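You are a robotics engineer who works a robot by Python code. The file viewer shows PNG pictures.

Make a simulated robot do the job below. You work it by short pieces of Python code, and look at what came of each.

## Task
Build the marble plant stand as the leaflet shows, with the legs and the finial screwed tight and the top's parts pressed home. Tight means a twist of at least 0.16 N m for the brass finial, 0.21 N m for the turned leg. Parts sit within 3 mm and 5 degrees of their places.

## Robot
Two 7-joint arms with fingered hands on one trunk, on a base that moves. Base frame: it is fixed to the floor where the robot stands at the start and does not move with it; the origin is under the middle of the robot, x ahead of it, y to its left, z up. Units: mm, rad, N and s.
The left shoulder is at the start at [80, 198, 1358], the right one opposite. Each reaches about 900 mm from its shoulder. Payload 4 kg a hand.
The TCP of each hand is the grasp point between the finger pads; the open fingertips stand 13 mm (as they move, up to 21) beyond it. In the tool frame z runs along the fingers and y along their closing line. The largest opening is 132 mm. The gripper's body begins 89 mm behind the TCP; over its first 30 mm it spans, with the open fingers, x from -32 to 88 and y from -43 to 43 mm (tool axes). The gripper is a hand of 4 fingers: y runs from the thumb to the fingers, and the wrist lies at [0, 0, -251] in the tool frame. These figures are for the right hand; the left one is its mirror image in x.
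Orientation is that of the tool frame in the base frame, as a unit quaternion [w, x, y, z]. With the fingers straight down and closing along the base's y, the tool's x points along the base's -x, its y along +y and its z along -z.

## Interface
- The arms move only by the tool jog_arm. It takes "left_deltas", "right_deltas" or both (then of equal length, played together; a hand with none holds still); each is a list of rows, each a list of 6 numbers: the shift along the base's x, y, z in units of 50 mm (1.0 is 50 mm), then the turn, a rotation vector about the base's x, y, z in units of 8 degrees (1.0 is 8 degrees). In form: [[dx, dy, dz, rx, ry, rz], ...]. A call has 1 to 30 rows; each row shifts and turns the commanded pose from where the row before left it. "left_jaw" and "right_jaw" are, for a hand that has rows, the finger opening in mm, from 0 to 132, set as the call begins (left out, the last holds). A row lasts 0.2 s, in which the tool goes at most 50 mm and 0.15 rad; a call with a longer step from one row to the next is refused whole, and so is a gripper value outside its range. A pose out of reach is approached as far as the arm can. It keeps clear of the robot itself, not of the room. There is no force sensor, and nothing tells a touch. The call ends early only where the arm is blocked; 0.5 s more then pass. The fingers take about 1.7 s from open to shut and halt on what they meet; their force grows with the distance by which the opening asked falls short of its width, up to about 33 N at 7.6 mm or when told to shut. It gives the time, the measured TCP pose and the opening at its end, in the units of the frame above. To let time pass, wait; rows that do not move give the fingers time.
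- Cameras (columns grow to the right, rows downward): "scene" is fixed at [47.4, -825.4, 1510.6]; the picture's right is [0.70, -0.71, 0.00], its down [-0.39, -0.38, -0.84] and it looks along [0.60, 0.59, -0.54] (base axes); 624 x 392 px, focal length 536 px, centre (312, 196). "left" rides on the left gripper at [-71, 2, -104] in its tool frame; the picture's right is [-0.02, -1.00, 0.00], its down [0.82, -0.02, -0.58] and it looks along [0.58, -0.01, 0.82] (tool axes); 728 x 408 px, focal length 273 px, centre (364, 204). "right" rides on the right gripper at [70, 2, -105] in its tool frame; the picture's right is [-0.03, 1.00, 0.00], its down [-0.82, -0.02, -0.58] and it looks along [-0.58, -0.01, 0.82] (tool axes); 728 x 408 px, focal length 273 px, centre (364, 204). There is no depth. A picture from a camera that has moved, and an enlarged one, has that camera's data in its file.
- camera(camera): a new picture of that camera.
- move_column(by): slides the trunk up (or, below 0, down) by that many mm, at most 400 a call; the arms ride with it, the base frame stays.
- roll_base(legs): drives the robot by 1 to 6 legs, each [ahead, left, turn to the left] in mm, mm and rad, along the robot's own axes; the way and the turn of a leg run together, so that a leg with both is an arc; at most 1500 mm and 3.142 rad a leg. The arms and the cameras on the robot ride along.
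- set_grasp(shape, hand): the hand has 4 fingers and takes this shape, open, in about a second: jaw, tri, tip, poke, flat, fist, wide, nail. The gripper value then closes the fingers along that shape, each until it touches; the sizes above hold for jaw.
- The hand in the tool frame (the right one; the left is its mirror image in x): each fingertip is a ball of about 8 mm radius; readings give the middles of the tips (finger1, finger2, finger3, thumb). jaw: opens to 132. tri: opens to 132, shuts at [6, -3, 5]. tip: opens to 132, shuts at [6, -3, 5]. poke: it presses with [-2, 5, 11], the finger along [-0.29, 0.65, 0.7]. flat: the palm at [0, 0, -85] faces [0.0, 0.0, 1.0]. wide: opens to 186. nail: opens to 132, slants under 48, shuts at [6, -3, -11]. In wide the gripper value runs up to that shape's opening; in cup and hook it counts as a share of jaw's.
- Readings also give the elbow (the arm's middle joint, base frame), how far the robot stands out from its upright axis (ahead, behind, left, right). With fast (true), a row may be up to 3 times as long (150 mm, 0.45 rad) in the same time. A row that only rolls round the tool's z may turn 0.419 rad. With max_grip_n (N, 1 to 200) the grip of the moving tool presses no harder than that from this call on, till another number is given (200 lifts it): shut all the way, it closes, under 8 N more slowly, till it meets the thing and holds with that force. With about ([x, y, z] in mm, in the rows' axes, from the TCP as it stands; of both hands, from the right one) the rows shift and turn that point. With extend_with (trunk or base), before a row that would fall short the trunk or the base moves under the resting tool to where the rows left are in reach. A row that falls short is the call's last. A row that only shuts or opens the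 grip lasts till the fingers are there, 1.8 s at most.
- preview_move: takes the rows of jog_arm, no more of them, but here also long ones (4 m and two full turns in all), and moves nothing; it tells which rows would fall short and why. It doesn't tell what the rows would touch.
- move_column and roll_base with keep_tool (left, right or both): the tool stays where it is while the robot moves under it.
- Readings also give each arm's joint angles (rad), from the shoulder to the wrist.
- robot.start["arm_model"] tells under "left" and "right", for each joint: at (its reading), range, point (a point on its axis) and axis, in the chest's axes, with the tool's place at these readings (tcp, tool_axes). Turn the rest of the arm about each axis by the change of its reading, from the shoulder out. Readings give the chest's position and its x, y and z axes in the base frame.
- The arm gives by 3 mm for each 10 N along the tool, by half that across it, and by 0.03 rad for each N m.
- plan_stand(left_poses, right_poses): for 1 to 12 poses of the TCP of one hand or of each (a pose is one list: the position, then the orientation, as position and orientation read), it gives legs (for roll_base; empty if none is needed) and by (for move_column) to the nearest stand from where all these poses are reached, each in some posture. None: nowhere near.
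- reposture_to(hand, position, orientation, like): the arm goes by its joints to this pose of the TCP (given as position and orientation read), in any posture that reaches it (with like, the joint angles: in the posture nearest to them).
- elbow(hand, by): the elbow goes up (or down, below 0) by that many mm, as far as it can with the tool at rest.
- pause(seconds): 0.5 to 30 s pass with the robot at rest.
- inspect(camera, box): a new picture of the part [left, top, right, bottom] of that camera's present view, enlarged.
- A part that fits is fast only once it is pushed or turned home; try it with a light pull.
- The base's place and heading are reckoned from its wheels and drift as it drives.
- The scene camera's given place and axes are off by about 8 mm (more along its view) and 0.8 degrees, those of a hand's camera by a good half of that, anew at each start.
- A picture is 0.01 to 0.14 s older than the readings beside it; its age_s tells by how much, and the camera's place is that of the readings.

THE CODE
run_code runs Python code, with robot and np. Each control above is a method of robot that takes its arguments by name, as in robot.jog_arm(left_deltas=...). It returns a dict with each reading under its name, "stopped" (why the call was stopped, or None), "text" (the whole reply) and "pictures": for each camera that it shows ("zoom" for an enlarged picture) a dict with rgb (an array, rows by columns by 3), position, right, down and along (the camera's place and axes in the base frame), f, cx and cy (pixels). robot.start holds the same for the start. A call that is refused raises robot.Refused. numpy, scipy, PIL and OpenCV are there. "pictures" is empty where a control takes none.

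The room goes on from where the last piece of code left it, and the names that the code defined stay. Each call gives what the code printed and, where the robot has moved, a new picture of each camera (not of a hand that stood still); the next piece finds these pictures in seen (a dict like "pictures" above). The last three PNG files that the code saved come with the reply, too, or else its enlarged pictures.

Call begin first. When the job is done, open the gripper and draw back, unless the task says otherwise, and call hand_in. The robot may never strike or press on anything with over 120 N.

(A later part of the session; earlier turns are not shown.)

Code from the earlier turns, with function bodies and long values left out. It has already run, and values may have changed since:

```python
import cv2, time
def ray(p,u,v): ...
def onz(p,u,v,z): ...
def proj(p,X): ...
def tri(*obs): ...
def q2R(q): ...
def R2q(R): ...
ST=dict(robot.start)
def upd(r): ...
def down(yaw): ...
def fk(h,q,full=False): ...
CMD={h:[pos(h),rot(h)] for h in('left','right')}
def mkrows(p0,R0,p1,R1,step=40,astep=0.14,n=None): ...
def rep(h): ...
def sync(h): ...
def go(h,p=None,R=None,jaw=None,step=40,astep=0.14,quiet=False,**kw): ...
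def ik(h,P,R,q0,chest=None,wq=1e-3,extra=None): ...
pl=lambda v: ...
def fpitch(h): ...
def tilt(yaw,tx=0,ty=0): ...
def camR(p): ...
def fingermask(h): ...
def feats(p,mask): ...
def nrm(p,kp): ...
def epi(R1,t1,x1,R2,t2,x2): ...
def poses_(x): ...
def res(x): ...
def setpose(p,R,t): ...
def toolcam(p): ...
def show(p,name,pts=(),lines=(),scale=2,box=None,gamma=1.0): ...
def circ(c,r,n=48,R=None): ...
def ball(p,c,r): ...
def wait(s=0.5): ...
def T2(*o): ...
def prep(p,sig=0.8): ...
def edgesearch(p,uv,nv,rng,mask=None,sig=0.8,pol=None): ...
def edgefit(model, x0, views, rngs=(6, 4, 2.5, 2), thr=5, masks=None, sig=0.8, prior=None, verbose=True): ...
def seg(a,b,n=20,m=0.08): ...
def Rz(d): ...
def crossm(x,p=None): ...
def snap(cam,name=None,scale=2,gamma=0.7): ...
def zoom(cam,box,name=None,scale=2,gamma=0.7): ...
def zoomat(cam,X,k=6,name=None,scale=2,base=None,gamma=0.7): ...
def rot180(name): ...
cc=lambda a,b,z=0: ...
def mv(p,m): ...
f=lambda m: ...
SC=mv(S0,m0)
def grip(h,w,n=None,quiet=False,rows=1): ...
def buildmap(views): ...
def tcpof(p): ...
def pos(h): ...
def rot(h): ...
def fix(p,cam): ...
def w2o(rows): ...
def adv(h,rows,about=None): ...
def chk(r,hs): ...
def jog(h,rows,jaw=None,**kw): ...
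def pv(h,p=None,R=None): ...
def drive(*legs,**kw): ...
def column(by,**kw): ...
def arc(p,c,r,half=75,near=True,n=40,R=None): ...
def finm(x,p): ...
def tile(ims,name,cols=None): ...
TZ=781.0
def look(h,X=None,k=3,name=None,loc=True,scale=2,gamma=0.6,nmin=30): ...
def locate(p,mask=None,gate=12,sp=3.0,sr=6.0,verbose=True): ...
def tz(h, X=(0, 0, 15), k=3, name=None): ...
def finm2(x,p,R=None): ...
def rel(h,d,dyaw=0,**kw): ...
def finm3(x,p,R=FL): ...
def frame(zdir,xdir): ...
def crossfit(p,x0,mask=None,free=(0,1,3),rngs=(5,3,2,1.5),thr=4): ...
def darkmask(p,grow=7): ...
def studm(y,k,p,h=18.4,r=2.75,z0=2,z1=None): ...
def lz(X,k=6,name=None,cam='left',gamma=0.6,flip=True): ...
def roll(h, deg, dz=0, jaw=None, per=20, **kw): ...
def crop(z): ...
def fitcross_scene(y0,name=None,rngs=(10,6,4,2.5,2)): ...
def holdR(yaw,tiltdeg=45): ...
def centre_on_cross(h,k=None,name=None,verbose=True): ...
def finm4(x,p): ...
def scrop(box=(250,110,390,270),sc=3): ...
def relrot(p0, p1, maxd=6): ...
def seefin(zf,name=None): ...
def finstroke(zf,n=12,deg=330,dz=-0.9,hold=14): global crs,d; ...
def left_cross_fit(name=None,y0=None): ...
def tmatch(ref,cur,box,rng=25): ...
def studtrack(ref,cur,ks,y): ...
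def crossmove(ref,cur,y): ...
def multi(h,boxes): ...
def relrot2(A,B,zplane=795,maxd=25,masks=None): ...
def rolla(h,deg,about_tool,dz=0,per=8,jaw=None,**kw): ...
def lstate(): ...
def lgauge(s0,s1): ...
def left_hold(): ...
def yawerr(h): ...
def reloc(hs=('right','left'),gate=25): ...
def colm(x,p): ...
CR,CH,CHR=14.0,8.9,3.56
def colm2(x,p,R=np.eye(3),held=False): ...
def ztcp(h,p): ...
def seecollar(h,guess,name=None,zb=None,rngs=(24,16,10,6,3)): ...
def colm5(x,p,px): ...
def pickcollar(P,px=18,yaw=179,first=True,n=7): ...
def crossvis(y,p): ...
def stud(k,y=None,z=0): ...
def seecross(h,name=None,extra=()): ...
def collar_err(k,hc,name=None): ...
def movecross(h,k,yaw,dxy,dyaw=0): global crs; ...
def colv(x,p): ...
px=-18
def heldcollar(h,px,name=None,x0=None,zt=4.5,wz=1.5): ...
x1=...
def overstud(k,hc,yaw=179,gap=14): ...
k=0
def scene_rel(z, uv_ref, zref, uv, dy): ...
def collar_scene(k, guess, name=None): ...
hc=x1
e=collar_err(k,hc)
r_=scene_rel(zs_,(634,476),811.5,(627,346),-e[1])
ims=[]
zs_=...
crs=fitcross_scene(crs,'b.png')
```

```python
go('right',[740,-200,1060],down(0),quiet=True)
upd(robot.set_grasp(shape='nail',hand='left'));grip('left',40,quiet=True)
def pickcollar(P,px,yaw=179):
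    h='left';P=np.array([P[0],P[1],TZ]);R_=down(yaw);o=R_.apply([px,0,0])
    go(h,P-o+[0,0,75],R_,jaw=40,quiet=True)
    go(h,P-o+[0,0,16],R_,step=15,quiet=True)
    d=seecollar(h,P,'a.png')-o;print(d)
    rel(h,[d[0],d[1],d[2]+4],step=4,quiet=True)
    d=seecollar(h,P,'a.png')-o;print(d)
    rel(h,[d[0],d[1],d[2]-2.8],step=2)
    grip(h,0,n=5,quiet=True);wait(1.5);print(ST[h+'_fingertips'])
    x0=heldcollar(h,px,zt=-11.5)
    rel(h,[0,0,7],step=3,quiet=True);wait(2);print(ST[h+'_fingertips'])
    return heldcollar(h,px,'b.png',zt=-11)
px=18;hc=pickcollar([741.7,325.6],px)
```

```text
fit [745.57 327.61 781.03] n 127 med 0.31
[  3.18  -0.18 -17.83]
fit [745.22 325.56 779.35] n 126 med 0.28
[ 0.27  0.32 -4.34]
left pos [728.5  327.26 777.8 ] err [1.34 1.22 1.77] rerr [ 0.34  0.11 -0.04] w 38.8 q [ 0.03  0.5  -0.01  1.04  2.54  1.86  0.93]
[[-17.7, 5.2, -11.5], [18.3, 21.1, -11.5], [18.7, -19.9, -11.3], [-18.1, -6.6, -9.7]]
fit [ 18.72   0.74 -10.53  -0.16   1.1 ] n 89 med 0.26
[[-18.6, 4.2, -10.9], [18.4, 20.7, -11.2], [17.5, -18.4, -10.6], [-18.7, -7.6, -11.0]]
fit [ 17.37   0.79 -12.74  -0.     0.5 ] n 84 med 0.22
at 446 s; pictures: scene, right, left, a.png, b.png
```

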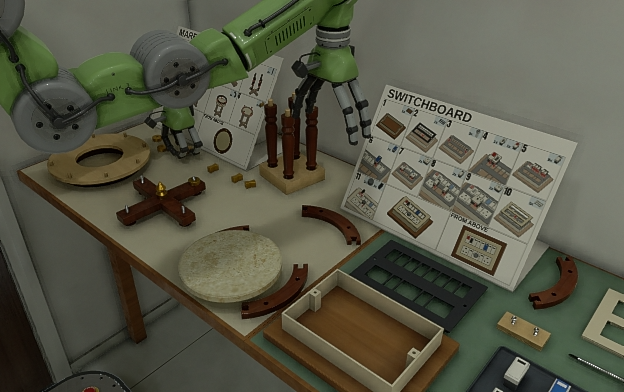

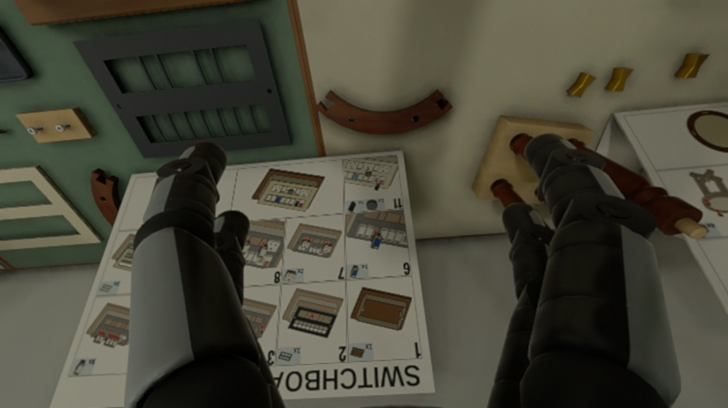

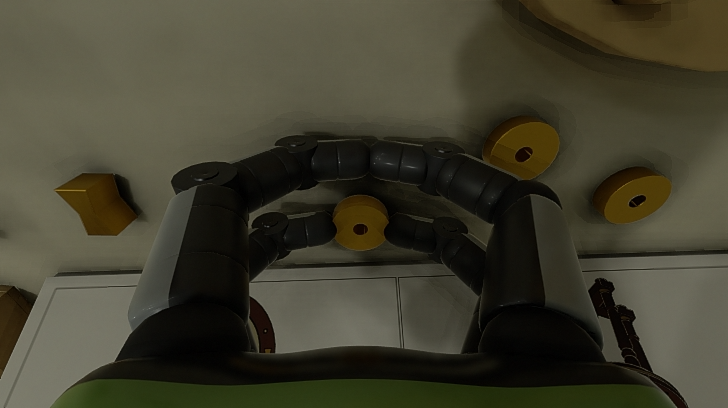

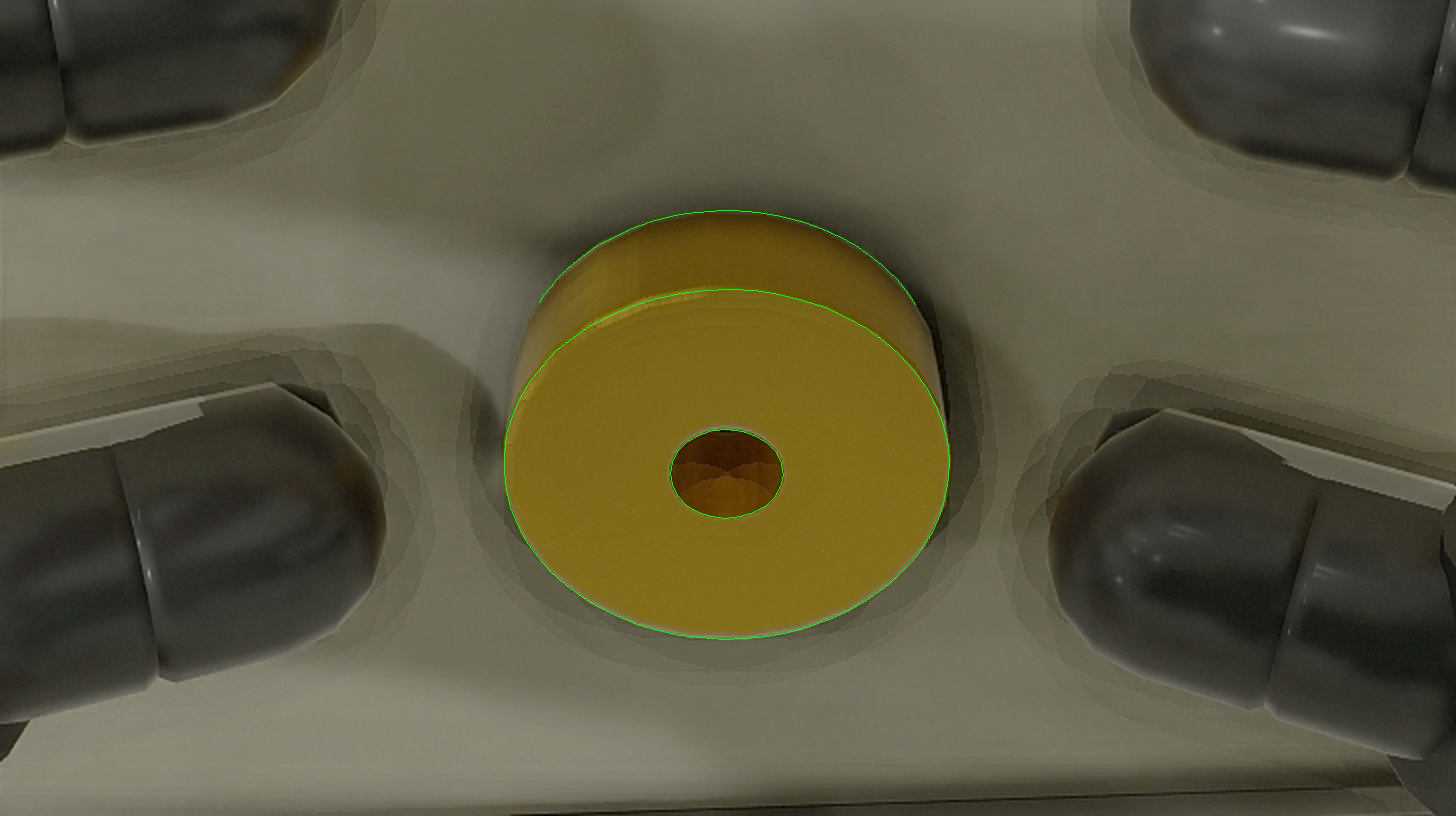

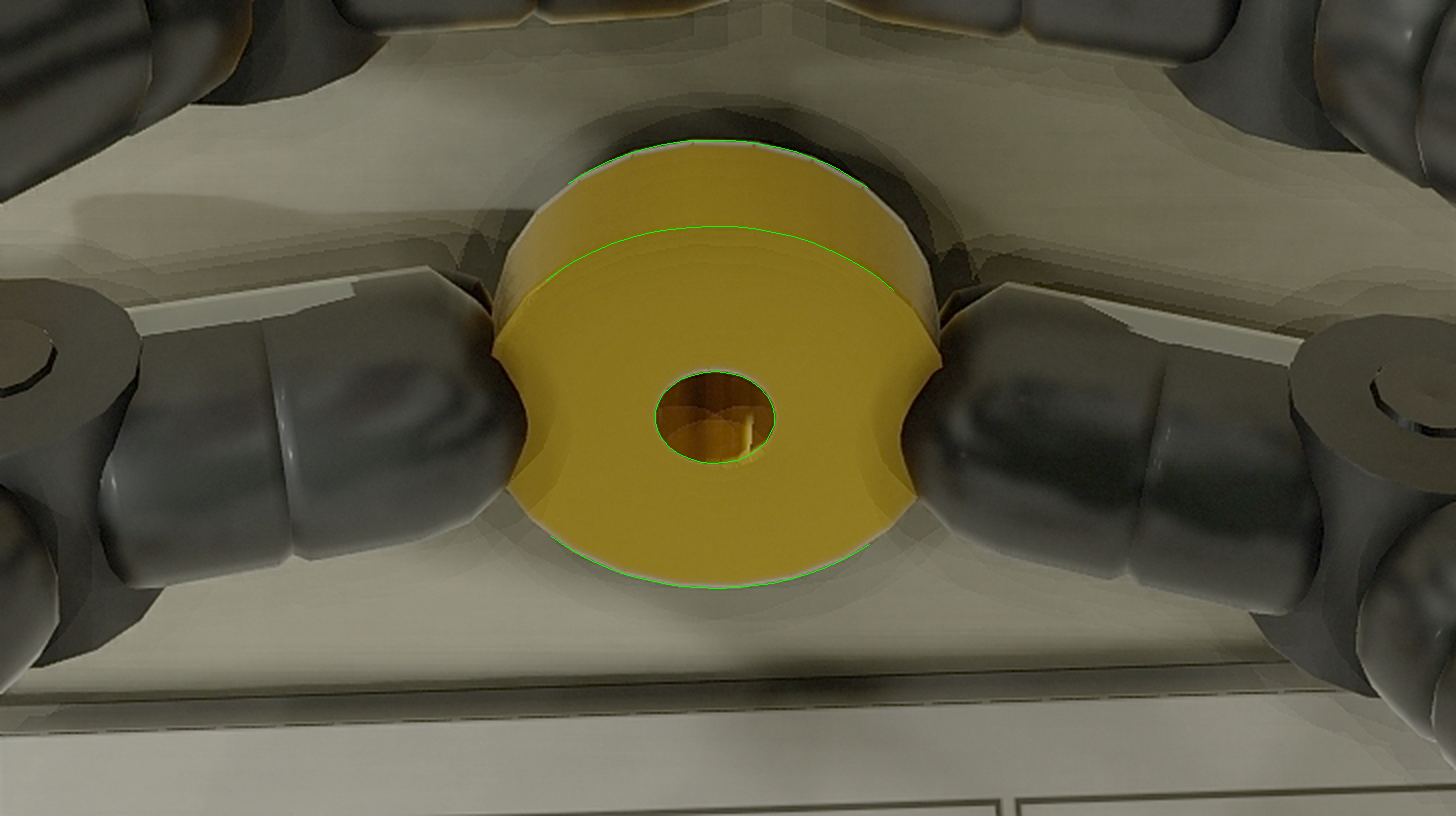

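```python
def goldmask(z,grow=9):
    a=cv2.GaussianBlur(z['rgb'],(0,0),1).astype(float);m=((a[...,1]>0.55*a[...,0])&(a[...,2]<0.5*a[...,0])&(a[...,0]>22)).astype(np.uint8)
    m=cv2.morphologyEx(m,cv2.MORPH_OPEN,np.ones((3,3),np.uint8))
    return cv2.dilate(m,np.ones((grow,grow),np.uint8))
def align_collar(k,hc,name='b.png'):
    e=collar_err(k,hc,'a.png')
    y=fitcross_scene(crs);Sb=stud(k,y)
    z=zoomat('scene',Sb+[0,0,20],6,base=SC)
    # stud base, sideways only
    lat=np.cross(Sb-z['position'],[0,0,1]);lat/=np.linalg.norm(lat)
    def sm(x,p):
        return [seg(Sb+lat*(x[0]+s*2.8)+[0,0,1.5],Sb+lat*(x[0]+s*2.8)+[0,0,11],14,0) for s in(-1,1)]
    s=edgefit(sm,[0],[z],rngs=(4,3),thr=2,verbose=False,prior=lambda x:x*3);Sb=Sb+lat*s[0]
    c0=Sb+[0,0,18.4]-e;ty=CMD['left'][1].apply([0,1,0]);tx=CMD['left'][1].apply([1,0,0])
    m=lambda x,p:colm2(c0+tx*x[0]+[0,0,x[1]],p)
    x=edgefit(m,[0,0],[z],rngs=(12,8,5,3,2),thr=3,masks=[goldmask(z)])
    show(z,name,lines=m(x,z)+sm([0],z),gamma=.6)
    e2=e-tx*x[0]-[0,0,x[1]];print('hand',e,'with scene',e2,'stud shift',s)
    return e2
k=1
overstud(k,hc,gap=10)
hc=heldcollar('left',px,None,zt=-11.5)
e=collar_err(k,hc);print(e)
rel('left',e+[0,0,4],step=4,quiet=True)
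e=align_collar(k,hc)
```

```text
[[-18.6, 4.2, -10.9], [18.4, 20.7, -11.2], [17.5, -18.4, -10.6], [-18.7, -7.6, -11.0]]
[[-18.6, 4.2, -10.9], [18.4, 20.7, -11.2], [17.5, -18.4, -10.6], [-18.7, -7.6, -11.0]]
fit [ 17.46   0.8  -12.58  -0.01   0.3 ] n 90 med 0.24
fit [553.17 145.91 811.75  -0.96] n 113 med 0.23
[ 1.39 -1.33 -9.56]
fit [553.73 146.06 811.34  -1.04] n 92 med 0.21
fit [552.51 145.81  -0.71] n 144 med 0.23
fit [-0.32  0.04] n 60 med 0.27
hand [ 0.38  0.17 -3.85] with scene [ 0.7   0.16 -3.89] stud shift [0.45]
at 458 s; pictures: scene, left, a.png, b.png
```

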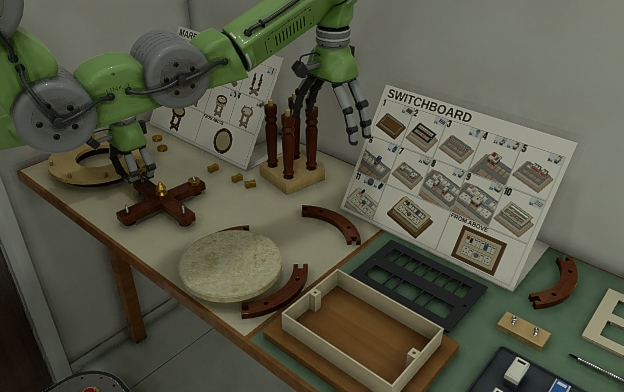

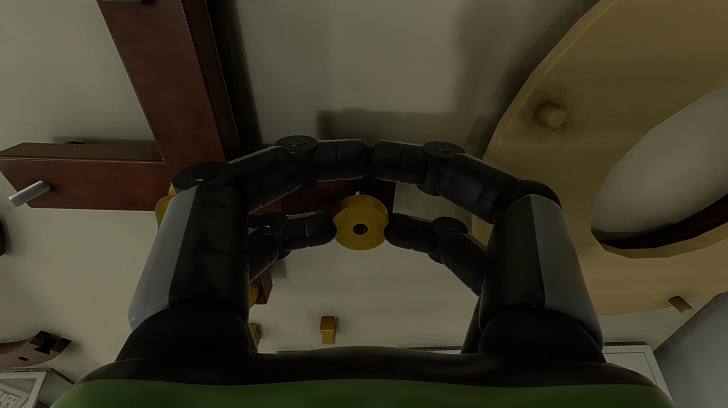

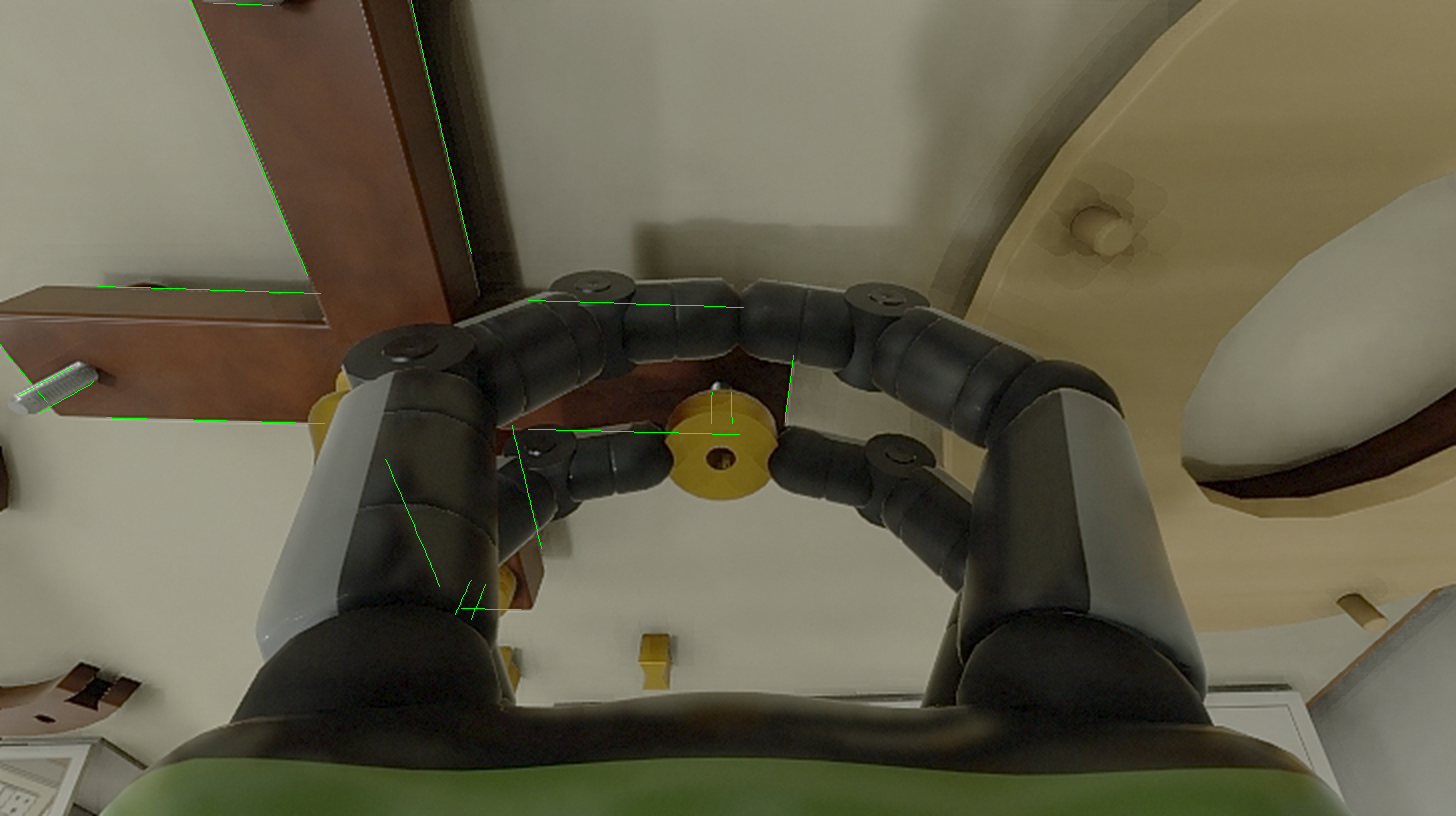

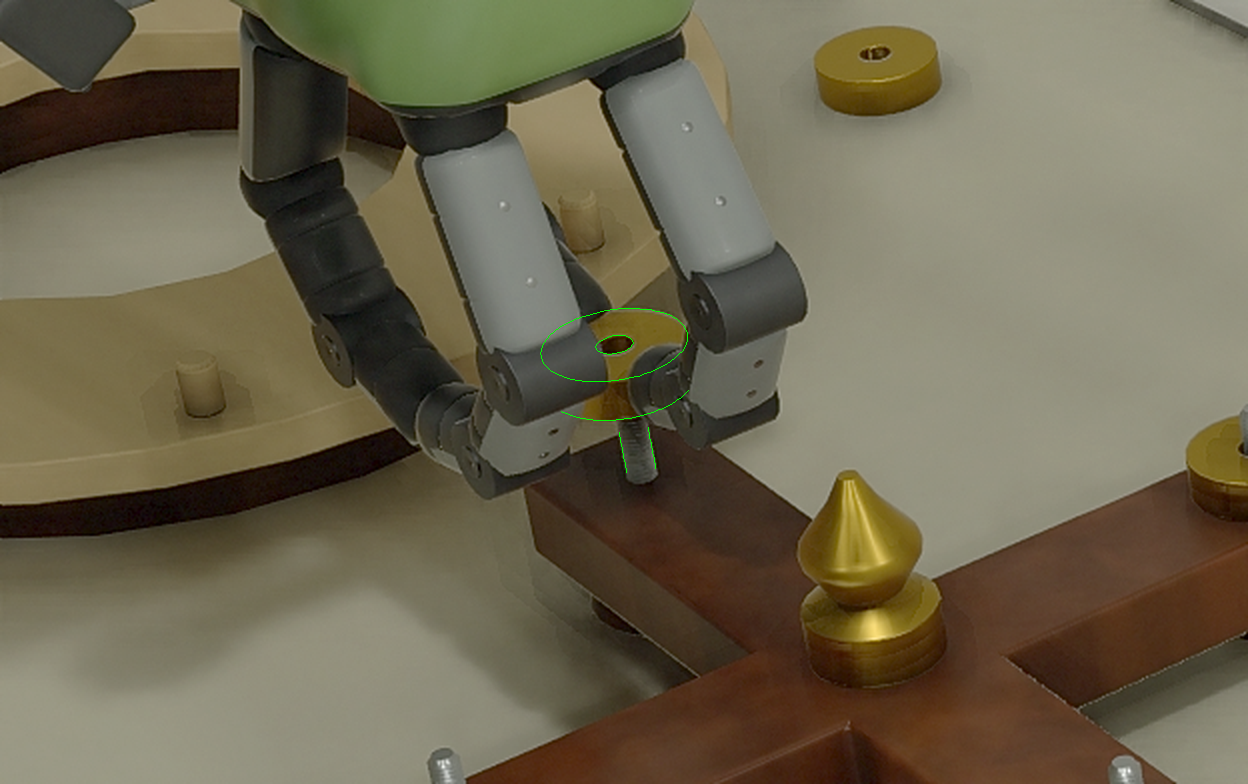

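```python
def insert_collar(e):
    rel('left',[e[0],e[1],e[2]+1.5],step=2,quiet=True)
    rel('left',[0,0,-5.5],step=1,quiet=True)
    x=heldcollar('left',px,None,zt=-11.5)
    ok=abs(x[2]-hc[2])<2.2 and abs(x[4])<6 and abs(x[0]-hc[0])<2
    if ok: rel('left',[0,0,-4],step=1.5,quiet=True)
    z,t=tz('left',(px,0,-8),5,'a.png');print('ok',ok)
    return ok
insert_collar(e)
```

```text
fit [ 17.46   0.81 -12.58   0.13  -0.71] n 90 med 0.24
ok True
at 464 s; pictures: scene, left, a.png
```

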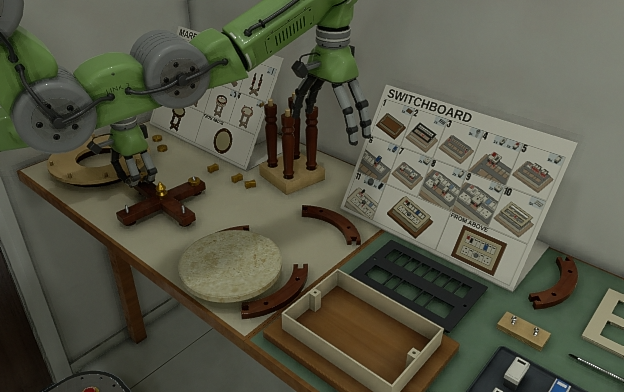

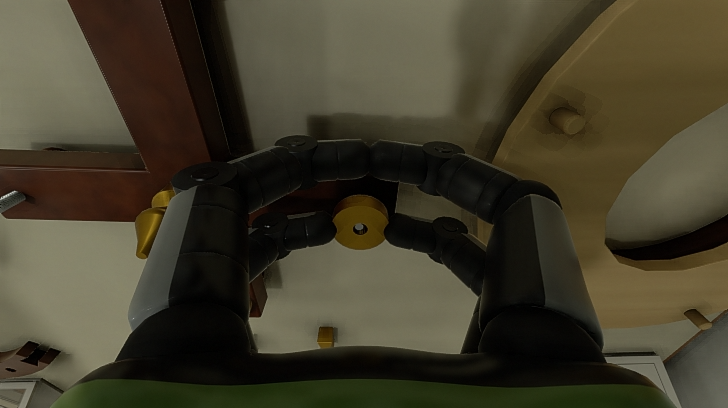

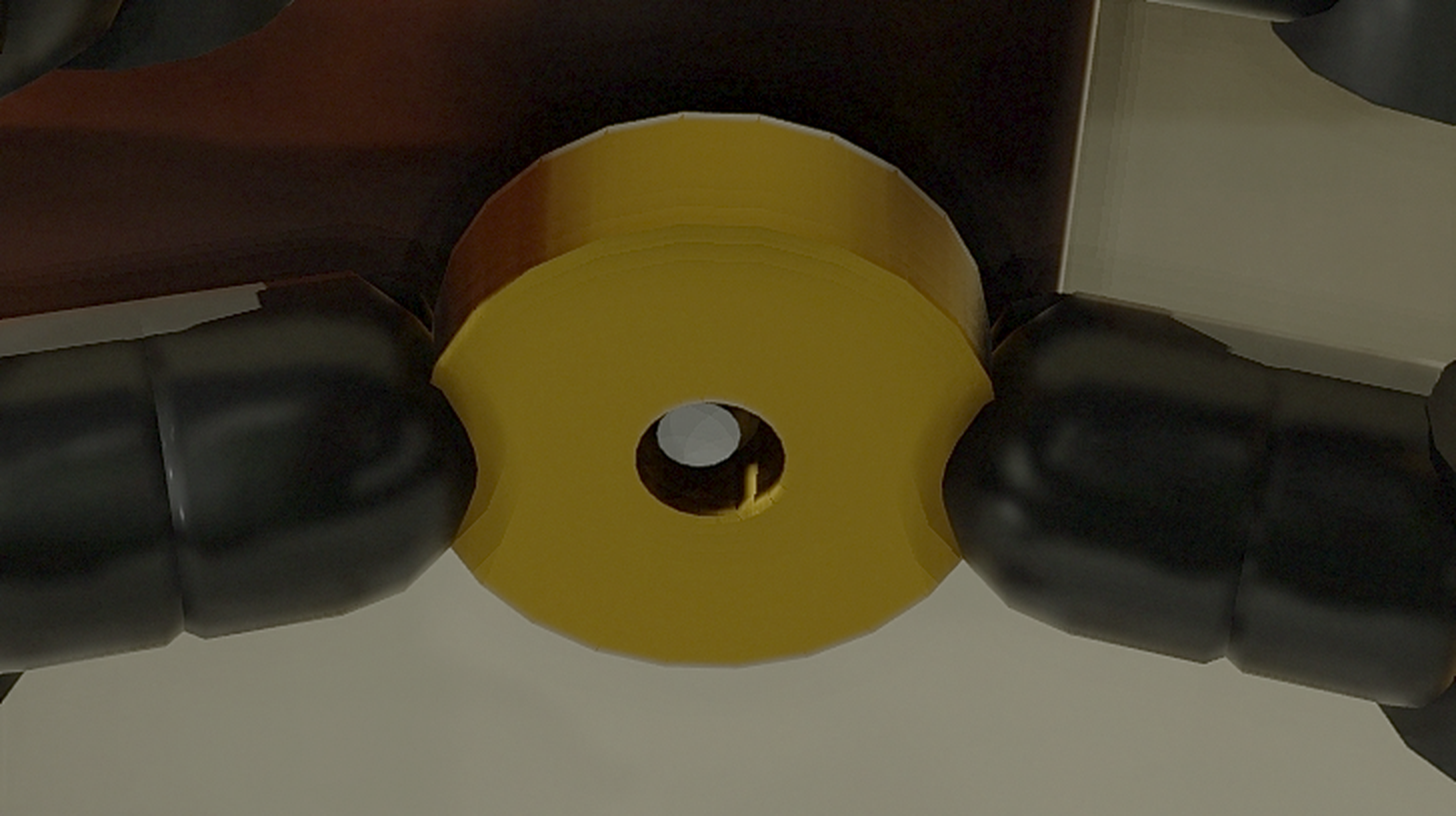

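```python
rel('left',[0,0,-9],step=2.5); grip('left',42); rel('left',[0,0,55],step=10)
rep()
look('left',stud(1,0,0) if False else cc(0,87.8,815),4,'a.png')
```

```text
left pos [538.17 235.4  810.7 ] err [-0.24  1.97  1.09] rerr [0.   0.23 0.08] w 7.7 q [-0.24 -0.18  0.22  1.78  2.31  2.29  0.96]
left w 40.2 [[-17.8, 29.3, -10.8], [17.7, 28.9, -9.7], [18.4, -29.5, -11.1], [-17.9, -28.7, -10.0]]
left pos [538.27 234.6  864.2 ] err [-0.14  1.17 -0.41] rerr [0.   0.11 0.08] w 40.3 q [-0.24 -0.24  0.39  1.82  2.08  2.59  0.74]
Traceback (most recent call last):
  File "code82", line 2, in <module>
    rep()
    ~~~^^
TypeError: rep() missing 1 required positional argument: 'h'
at 469 s; pictures: scene, left
```

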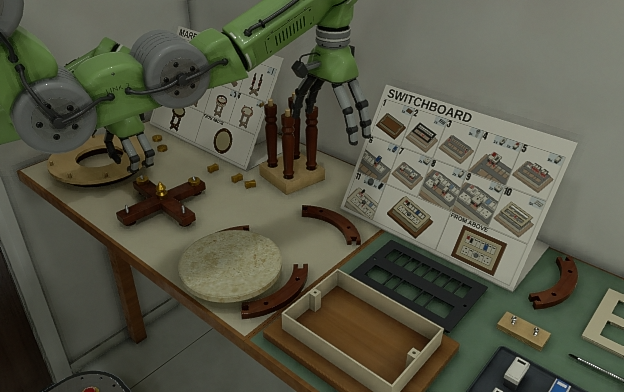

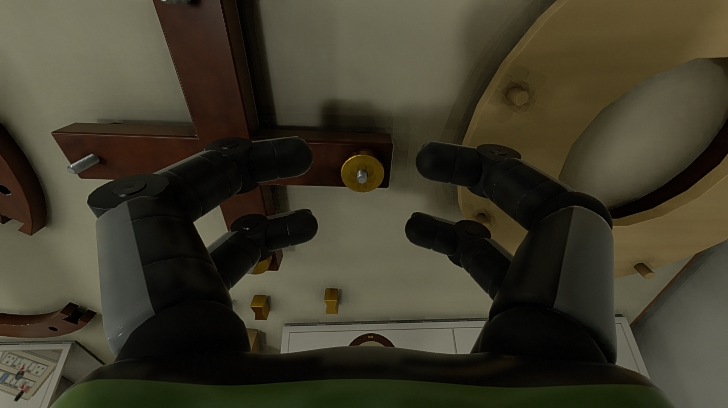

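```python
rel('left',[0,0,30],quiet=True)
px=18; hc=pickcollar([729,457],px); print(hc); rep('left')
```

```text
fit [731.64 458.59 780.07] n 127 med 0.31
[  3.11  -0.87 -17.72]
fit [732.89 458.89 778.79] n 126 med 0.55
[-0.05 -0.05 -4.97]
left pos [715.44 457.54 777.3 ] err [1.38 1.15 1.79] rerr [-0.11  0.23  0.08] w 40.5 q [0.3  0.51 0.05 0.95 2.57 1.83 0.68]
[[-18.1, 4.9, -10.1], [17.8, 20.2, -10.8], [18.6, -20.2, -11.6], [-18.1, -7.8, -10.2]]
fit [ 16.48   0.39 -10.89   0.1   -0.74] n 91 med 0.33
[[-17.8, 4.1, -11.3], [17.5, 19.4, -11.2], [18.2, -18.8, -11.3], [-19.1, -8.2, -11.0]]
fit [ 16.27   0.33 -11.31  -0.84   0.24] n 89 med 0.3
[ 16.27   0.33 -11.31  -0.84   0.24]
left pos [714.54 457.04 783.5 ] err [0.48 0.65 0.99] rerr [-0.11  0.23  0.08] w 7.4 q [0.29 0.5  0.07 0.97 2.55 1.86 0.67]
at 482 s; pictures: scene, left, a.png, b.png
```

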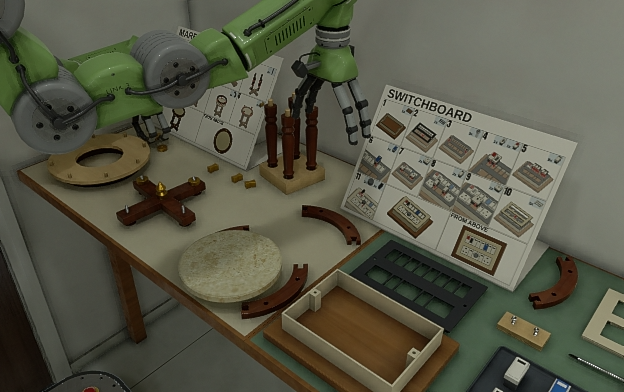

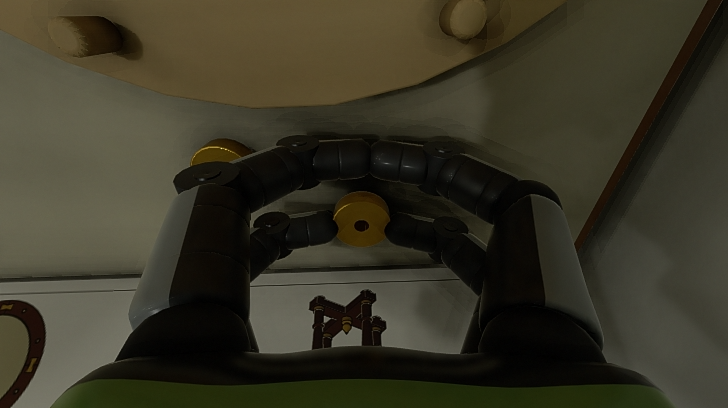

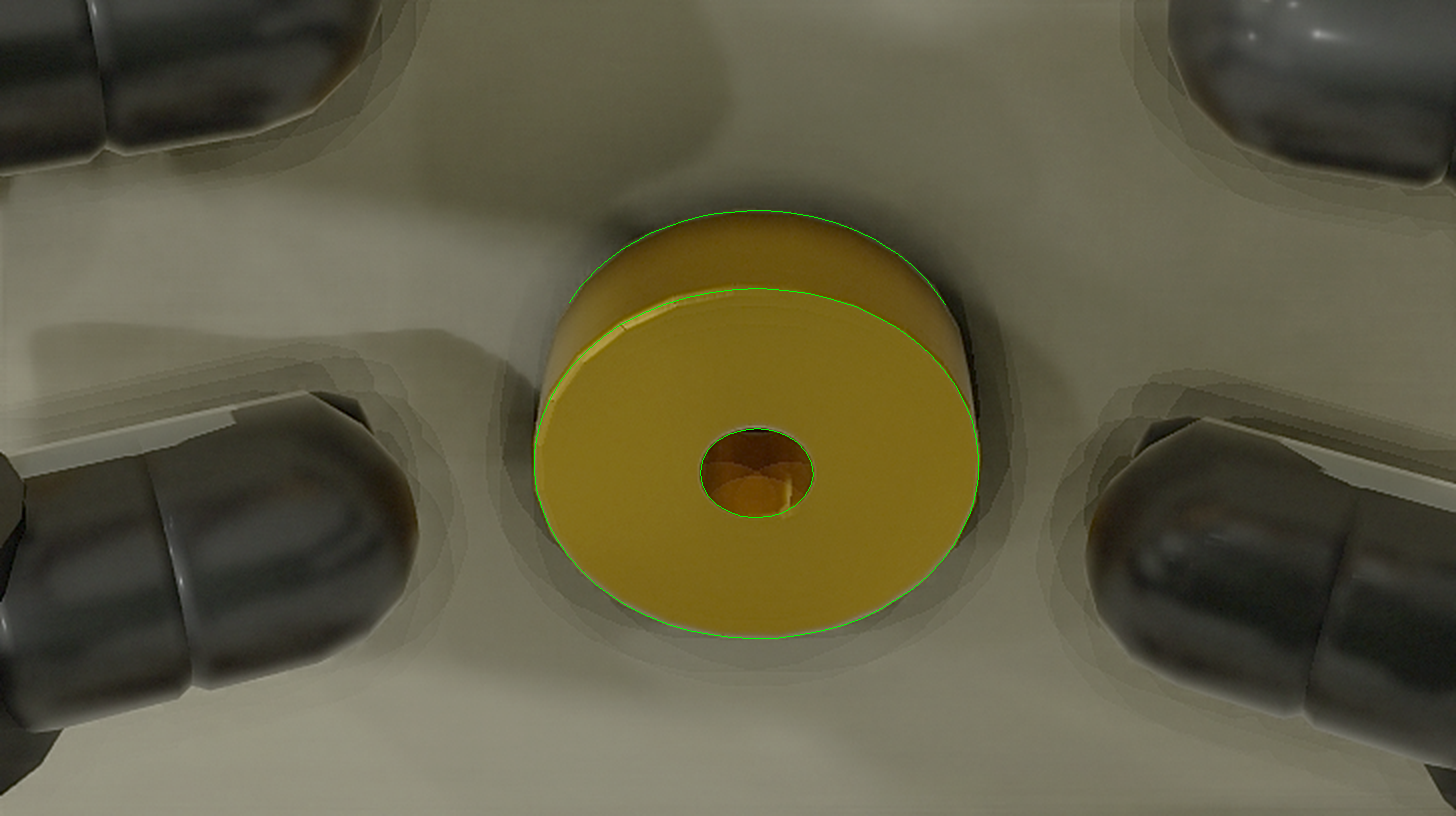

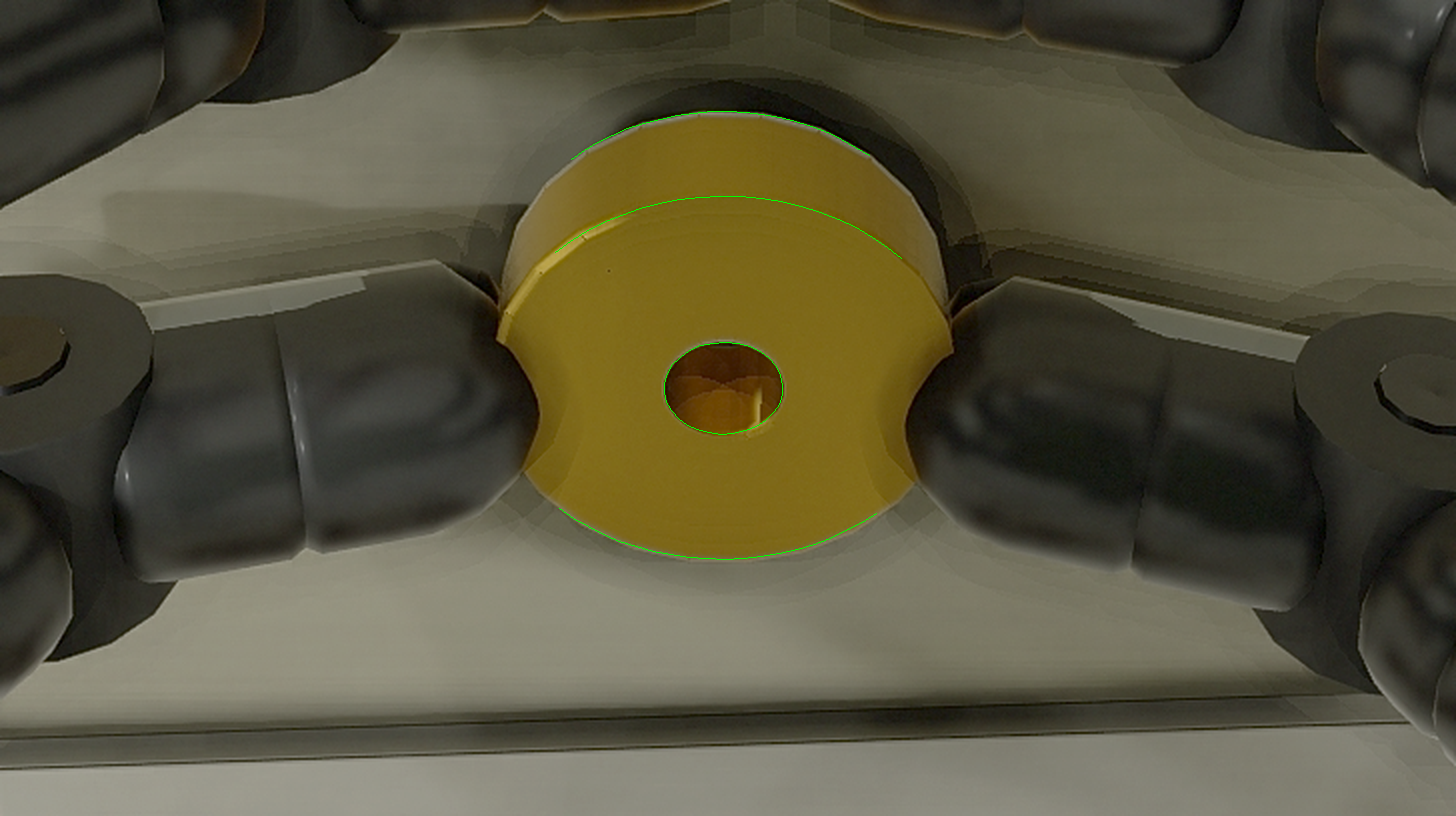

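```python
rel('left',[0,0,75],step=8,quiet=True)
k=2
overstud(k,hc,gap=12)
hc=heldcollar('left',px,None,zt=-11.5)
e=collar_err(k,hc,'a.png');print(e);rep('left')
```

```text
[[-17.8, 4.1, -11.3], [17.5, 19.4, -11.2], [18.2, -18.8, -11.3], [-19.1, -8.2, -11.0]]
[[-17.8, 4.1, -11.3], [17.5, 19.4, -11.2], [18.2, -18.8, -11.3], [-19.1, -8.2, -11.0]]
fit [ 16.09   0.29 -11.49  -0.66   1.92] n 90 med 0.32
fit [554.01 145.38 811.8   -1.17] n 101 med 0.24
[  1.27  -2.49 -14.12]
left pos [448.84 149.82 841.2 ] err [0.36 2.35 1.71] rerr [0.   0.11 0.08] w 7.4 q [-0.64 -0.37  0.33  1.94  2.19  2.45  1.24]
at 497 s; pictures: scene, left, a.png
```

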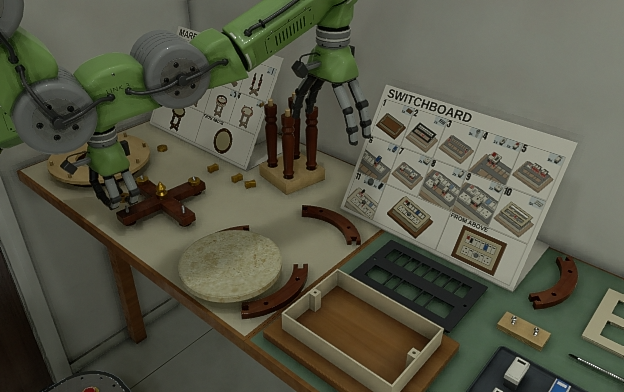

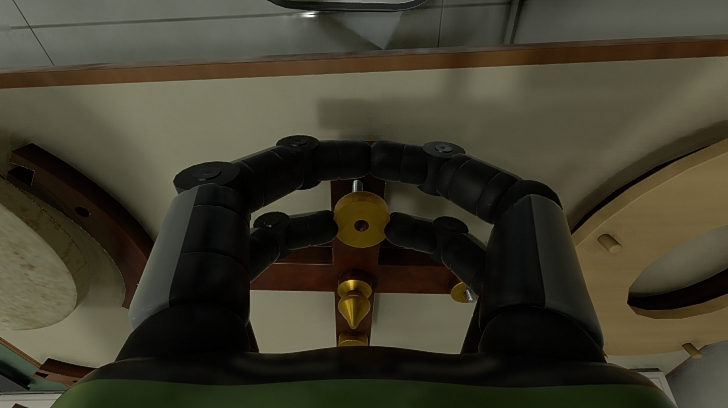

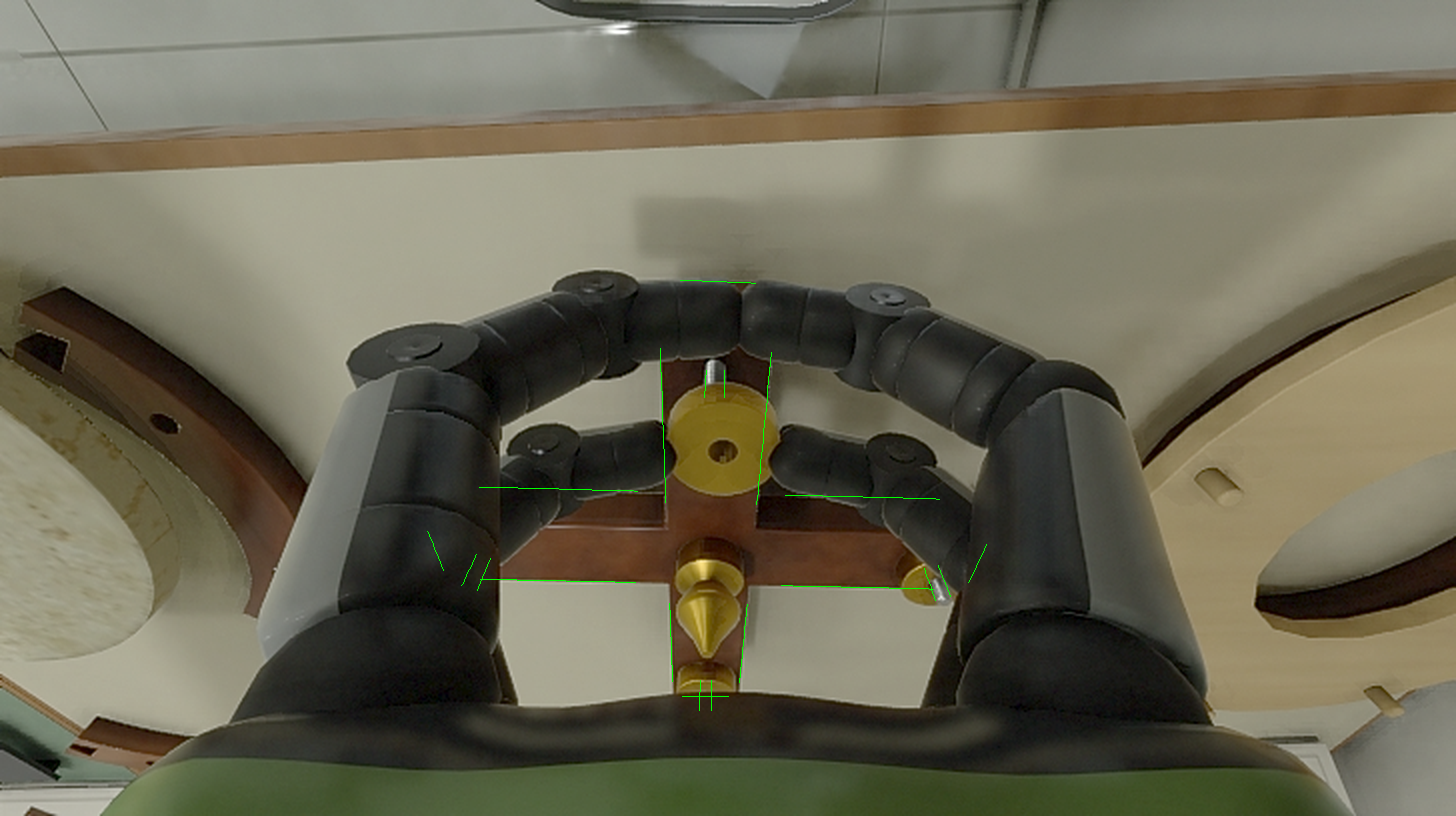

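```python
rel('left',e+[0,0,4],step=4,quiet=True)
e=align_collar(k,hc)
```

```text
fit [555.56 145.84 811.77  -0.99] n 111 med 0.24
fit [552.49 146.04  -0.7 ] n 124 med 0.2
fit [ 1.22 -0.2 ] n 69 med 0.3
hand [ 1.18 -0.07 -3.98] with scene [-0.04 -0.05 -3.78] stud shift [-0.18]
at 502 s; pictures: scene, left, a.png, b.png
```

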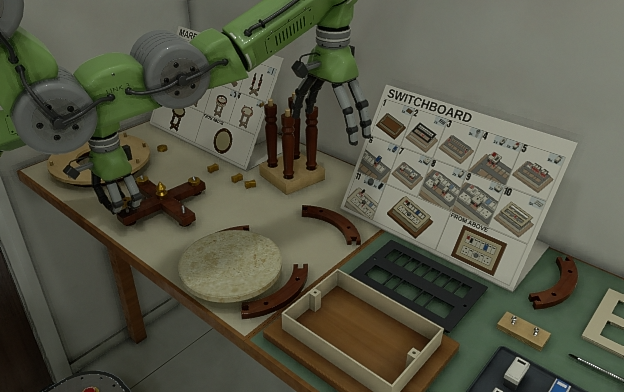

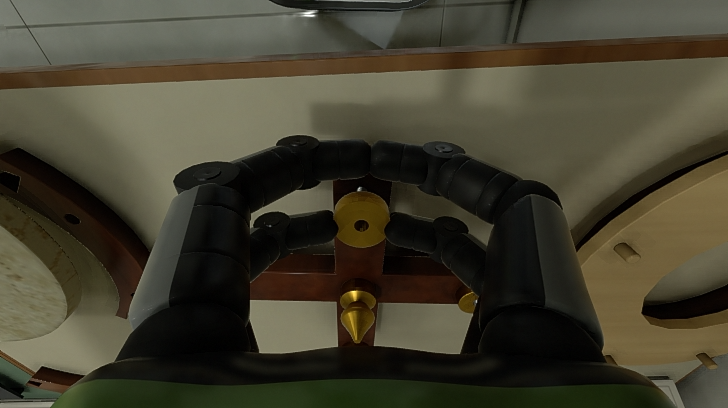

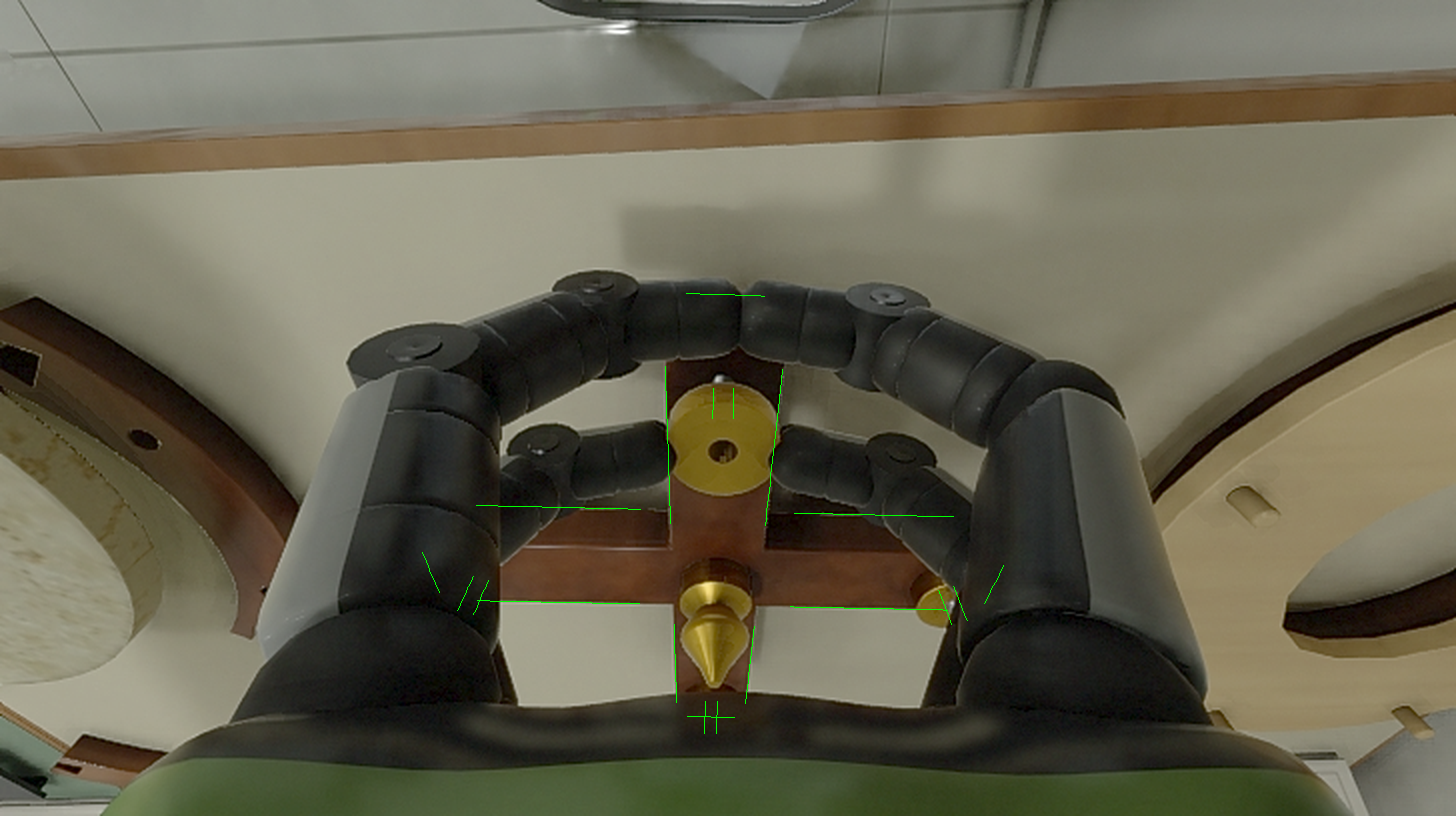

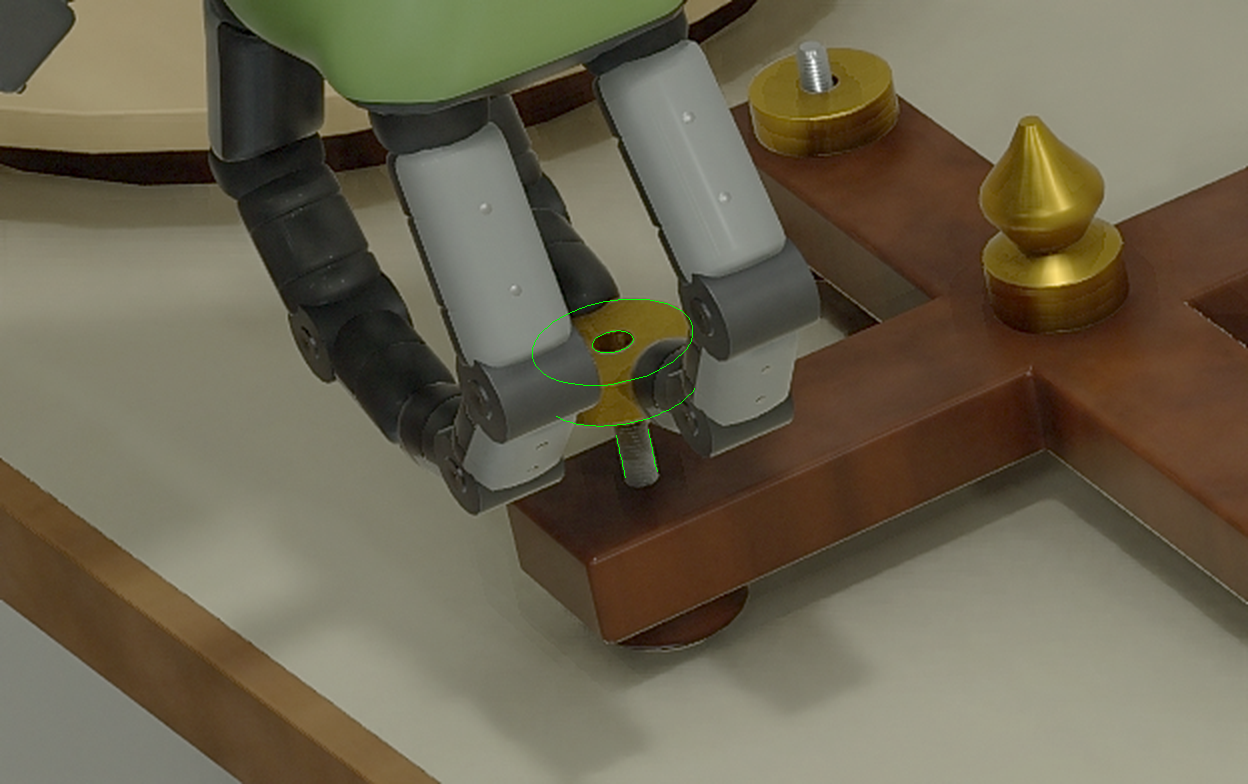

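```python
ok=insert_collar(e+[0.3,0,0])
```

```text
fit [ 16.33   0.33 -11.02  -0.33   3.19] n 92 med 0.34
ok True
at 508 s; pictures: scene, left, a.png
```

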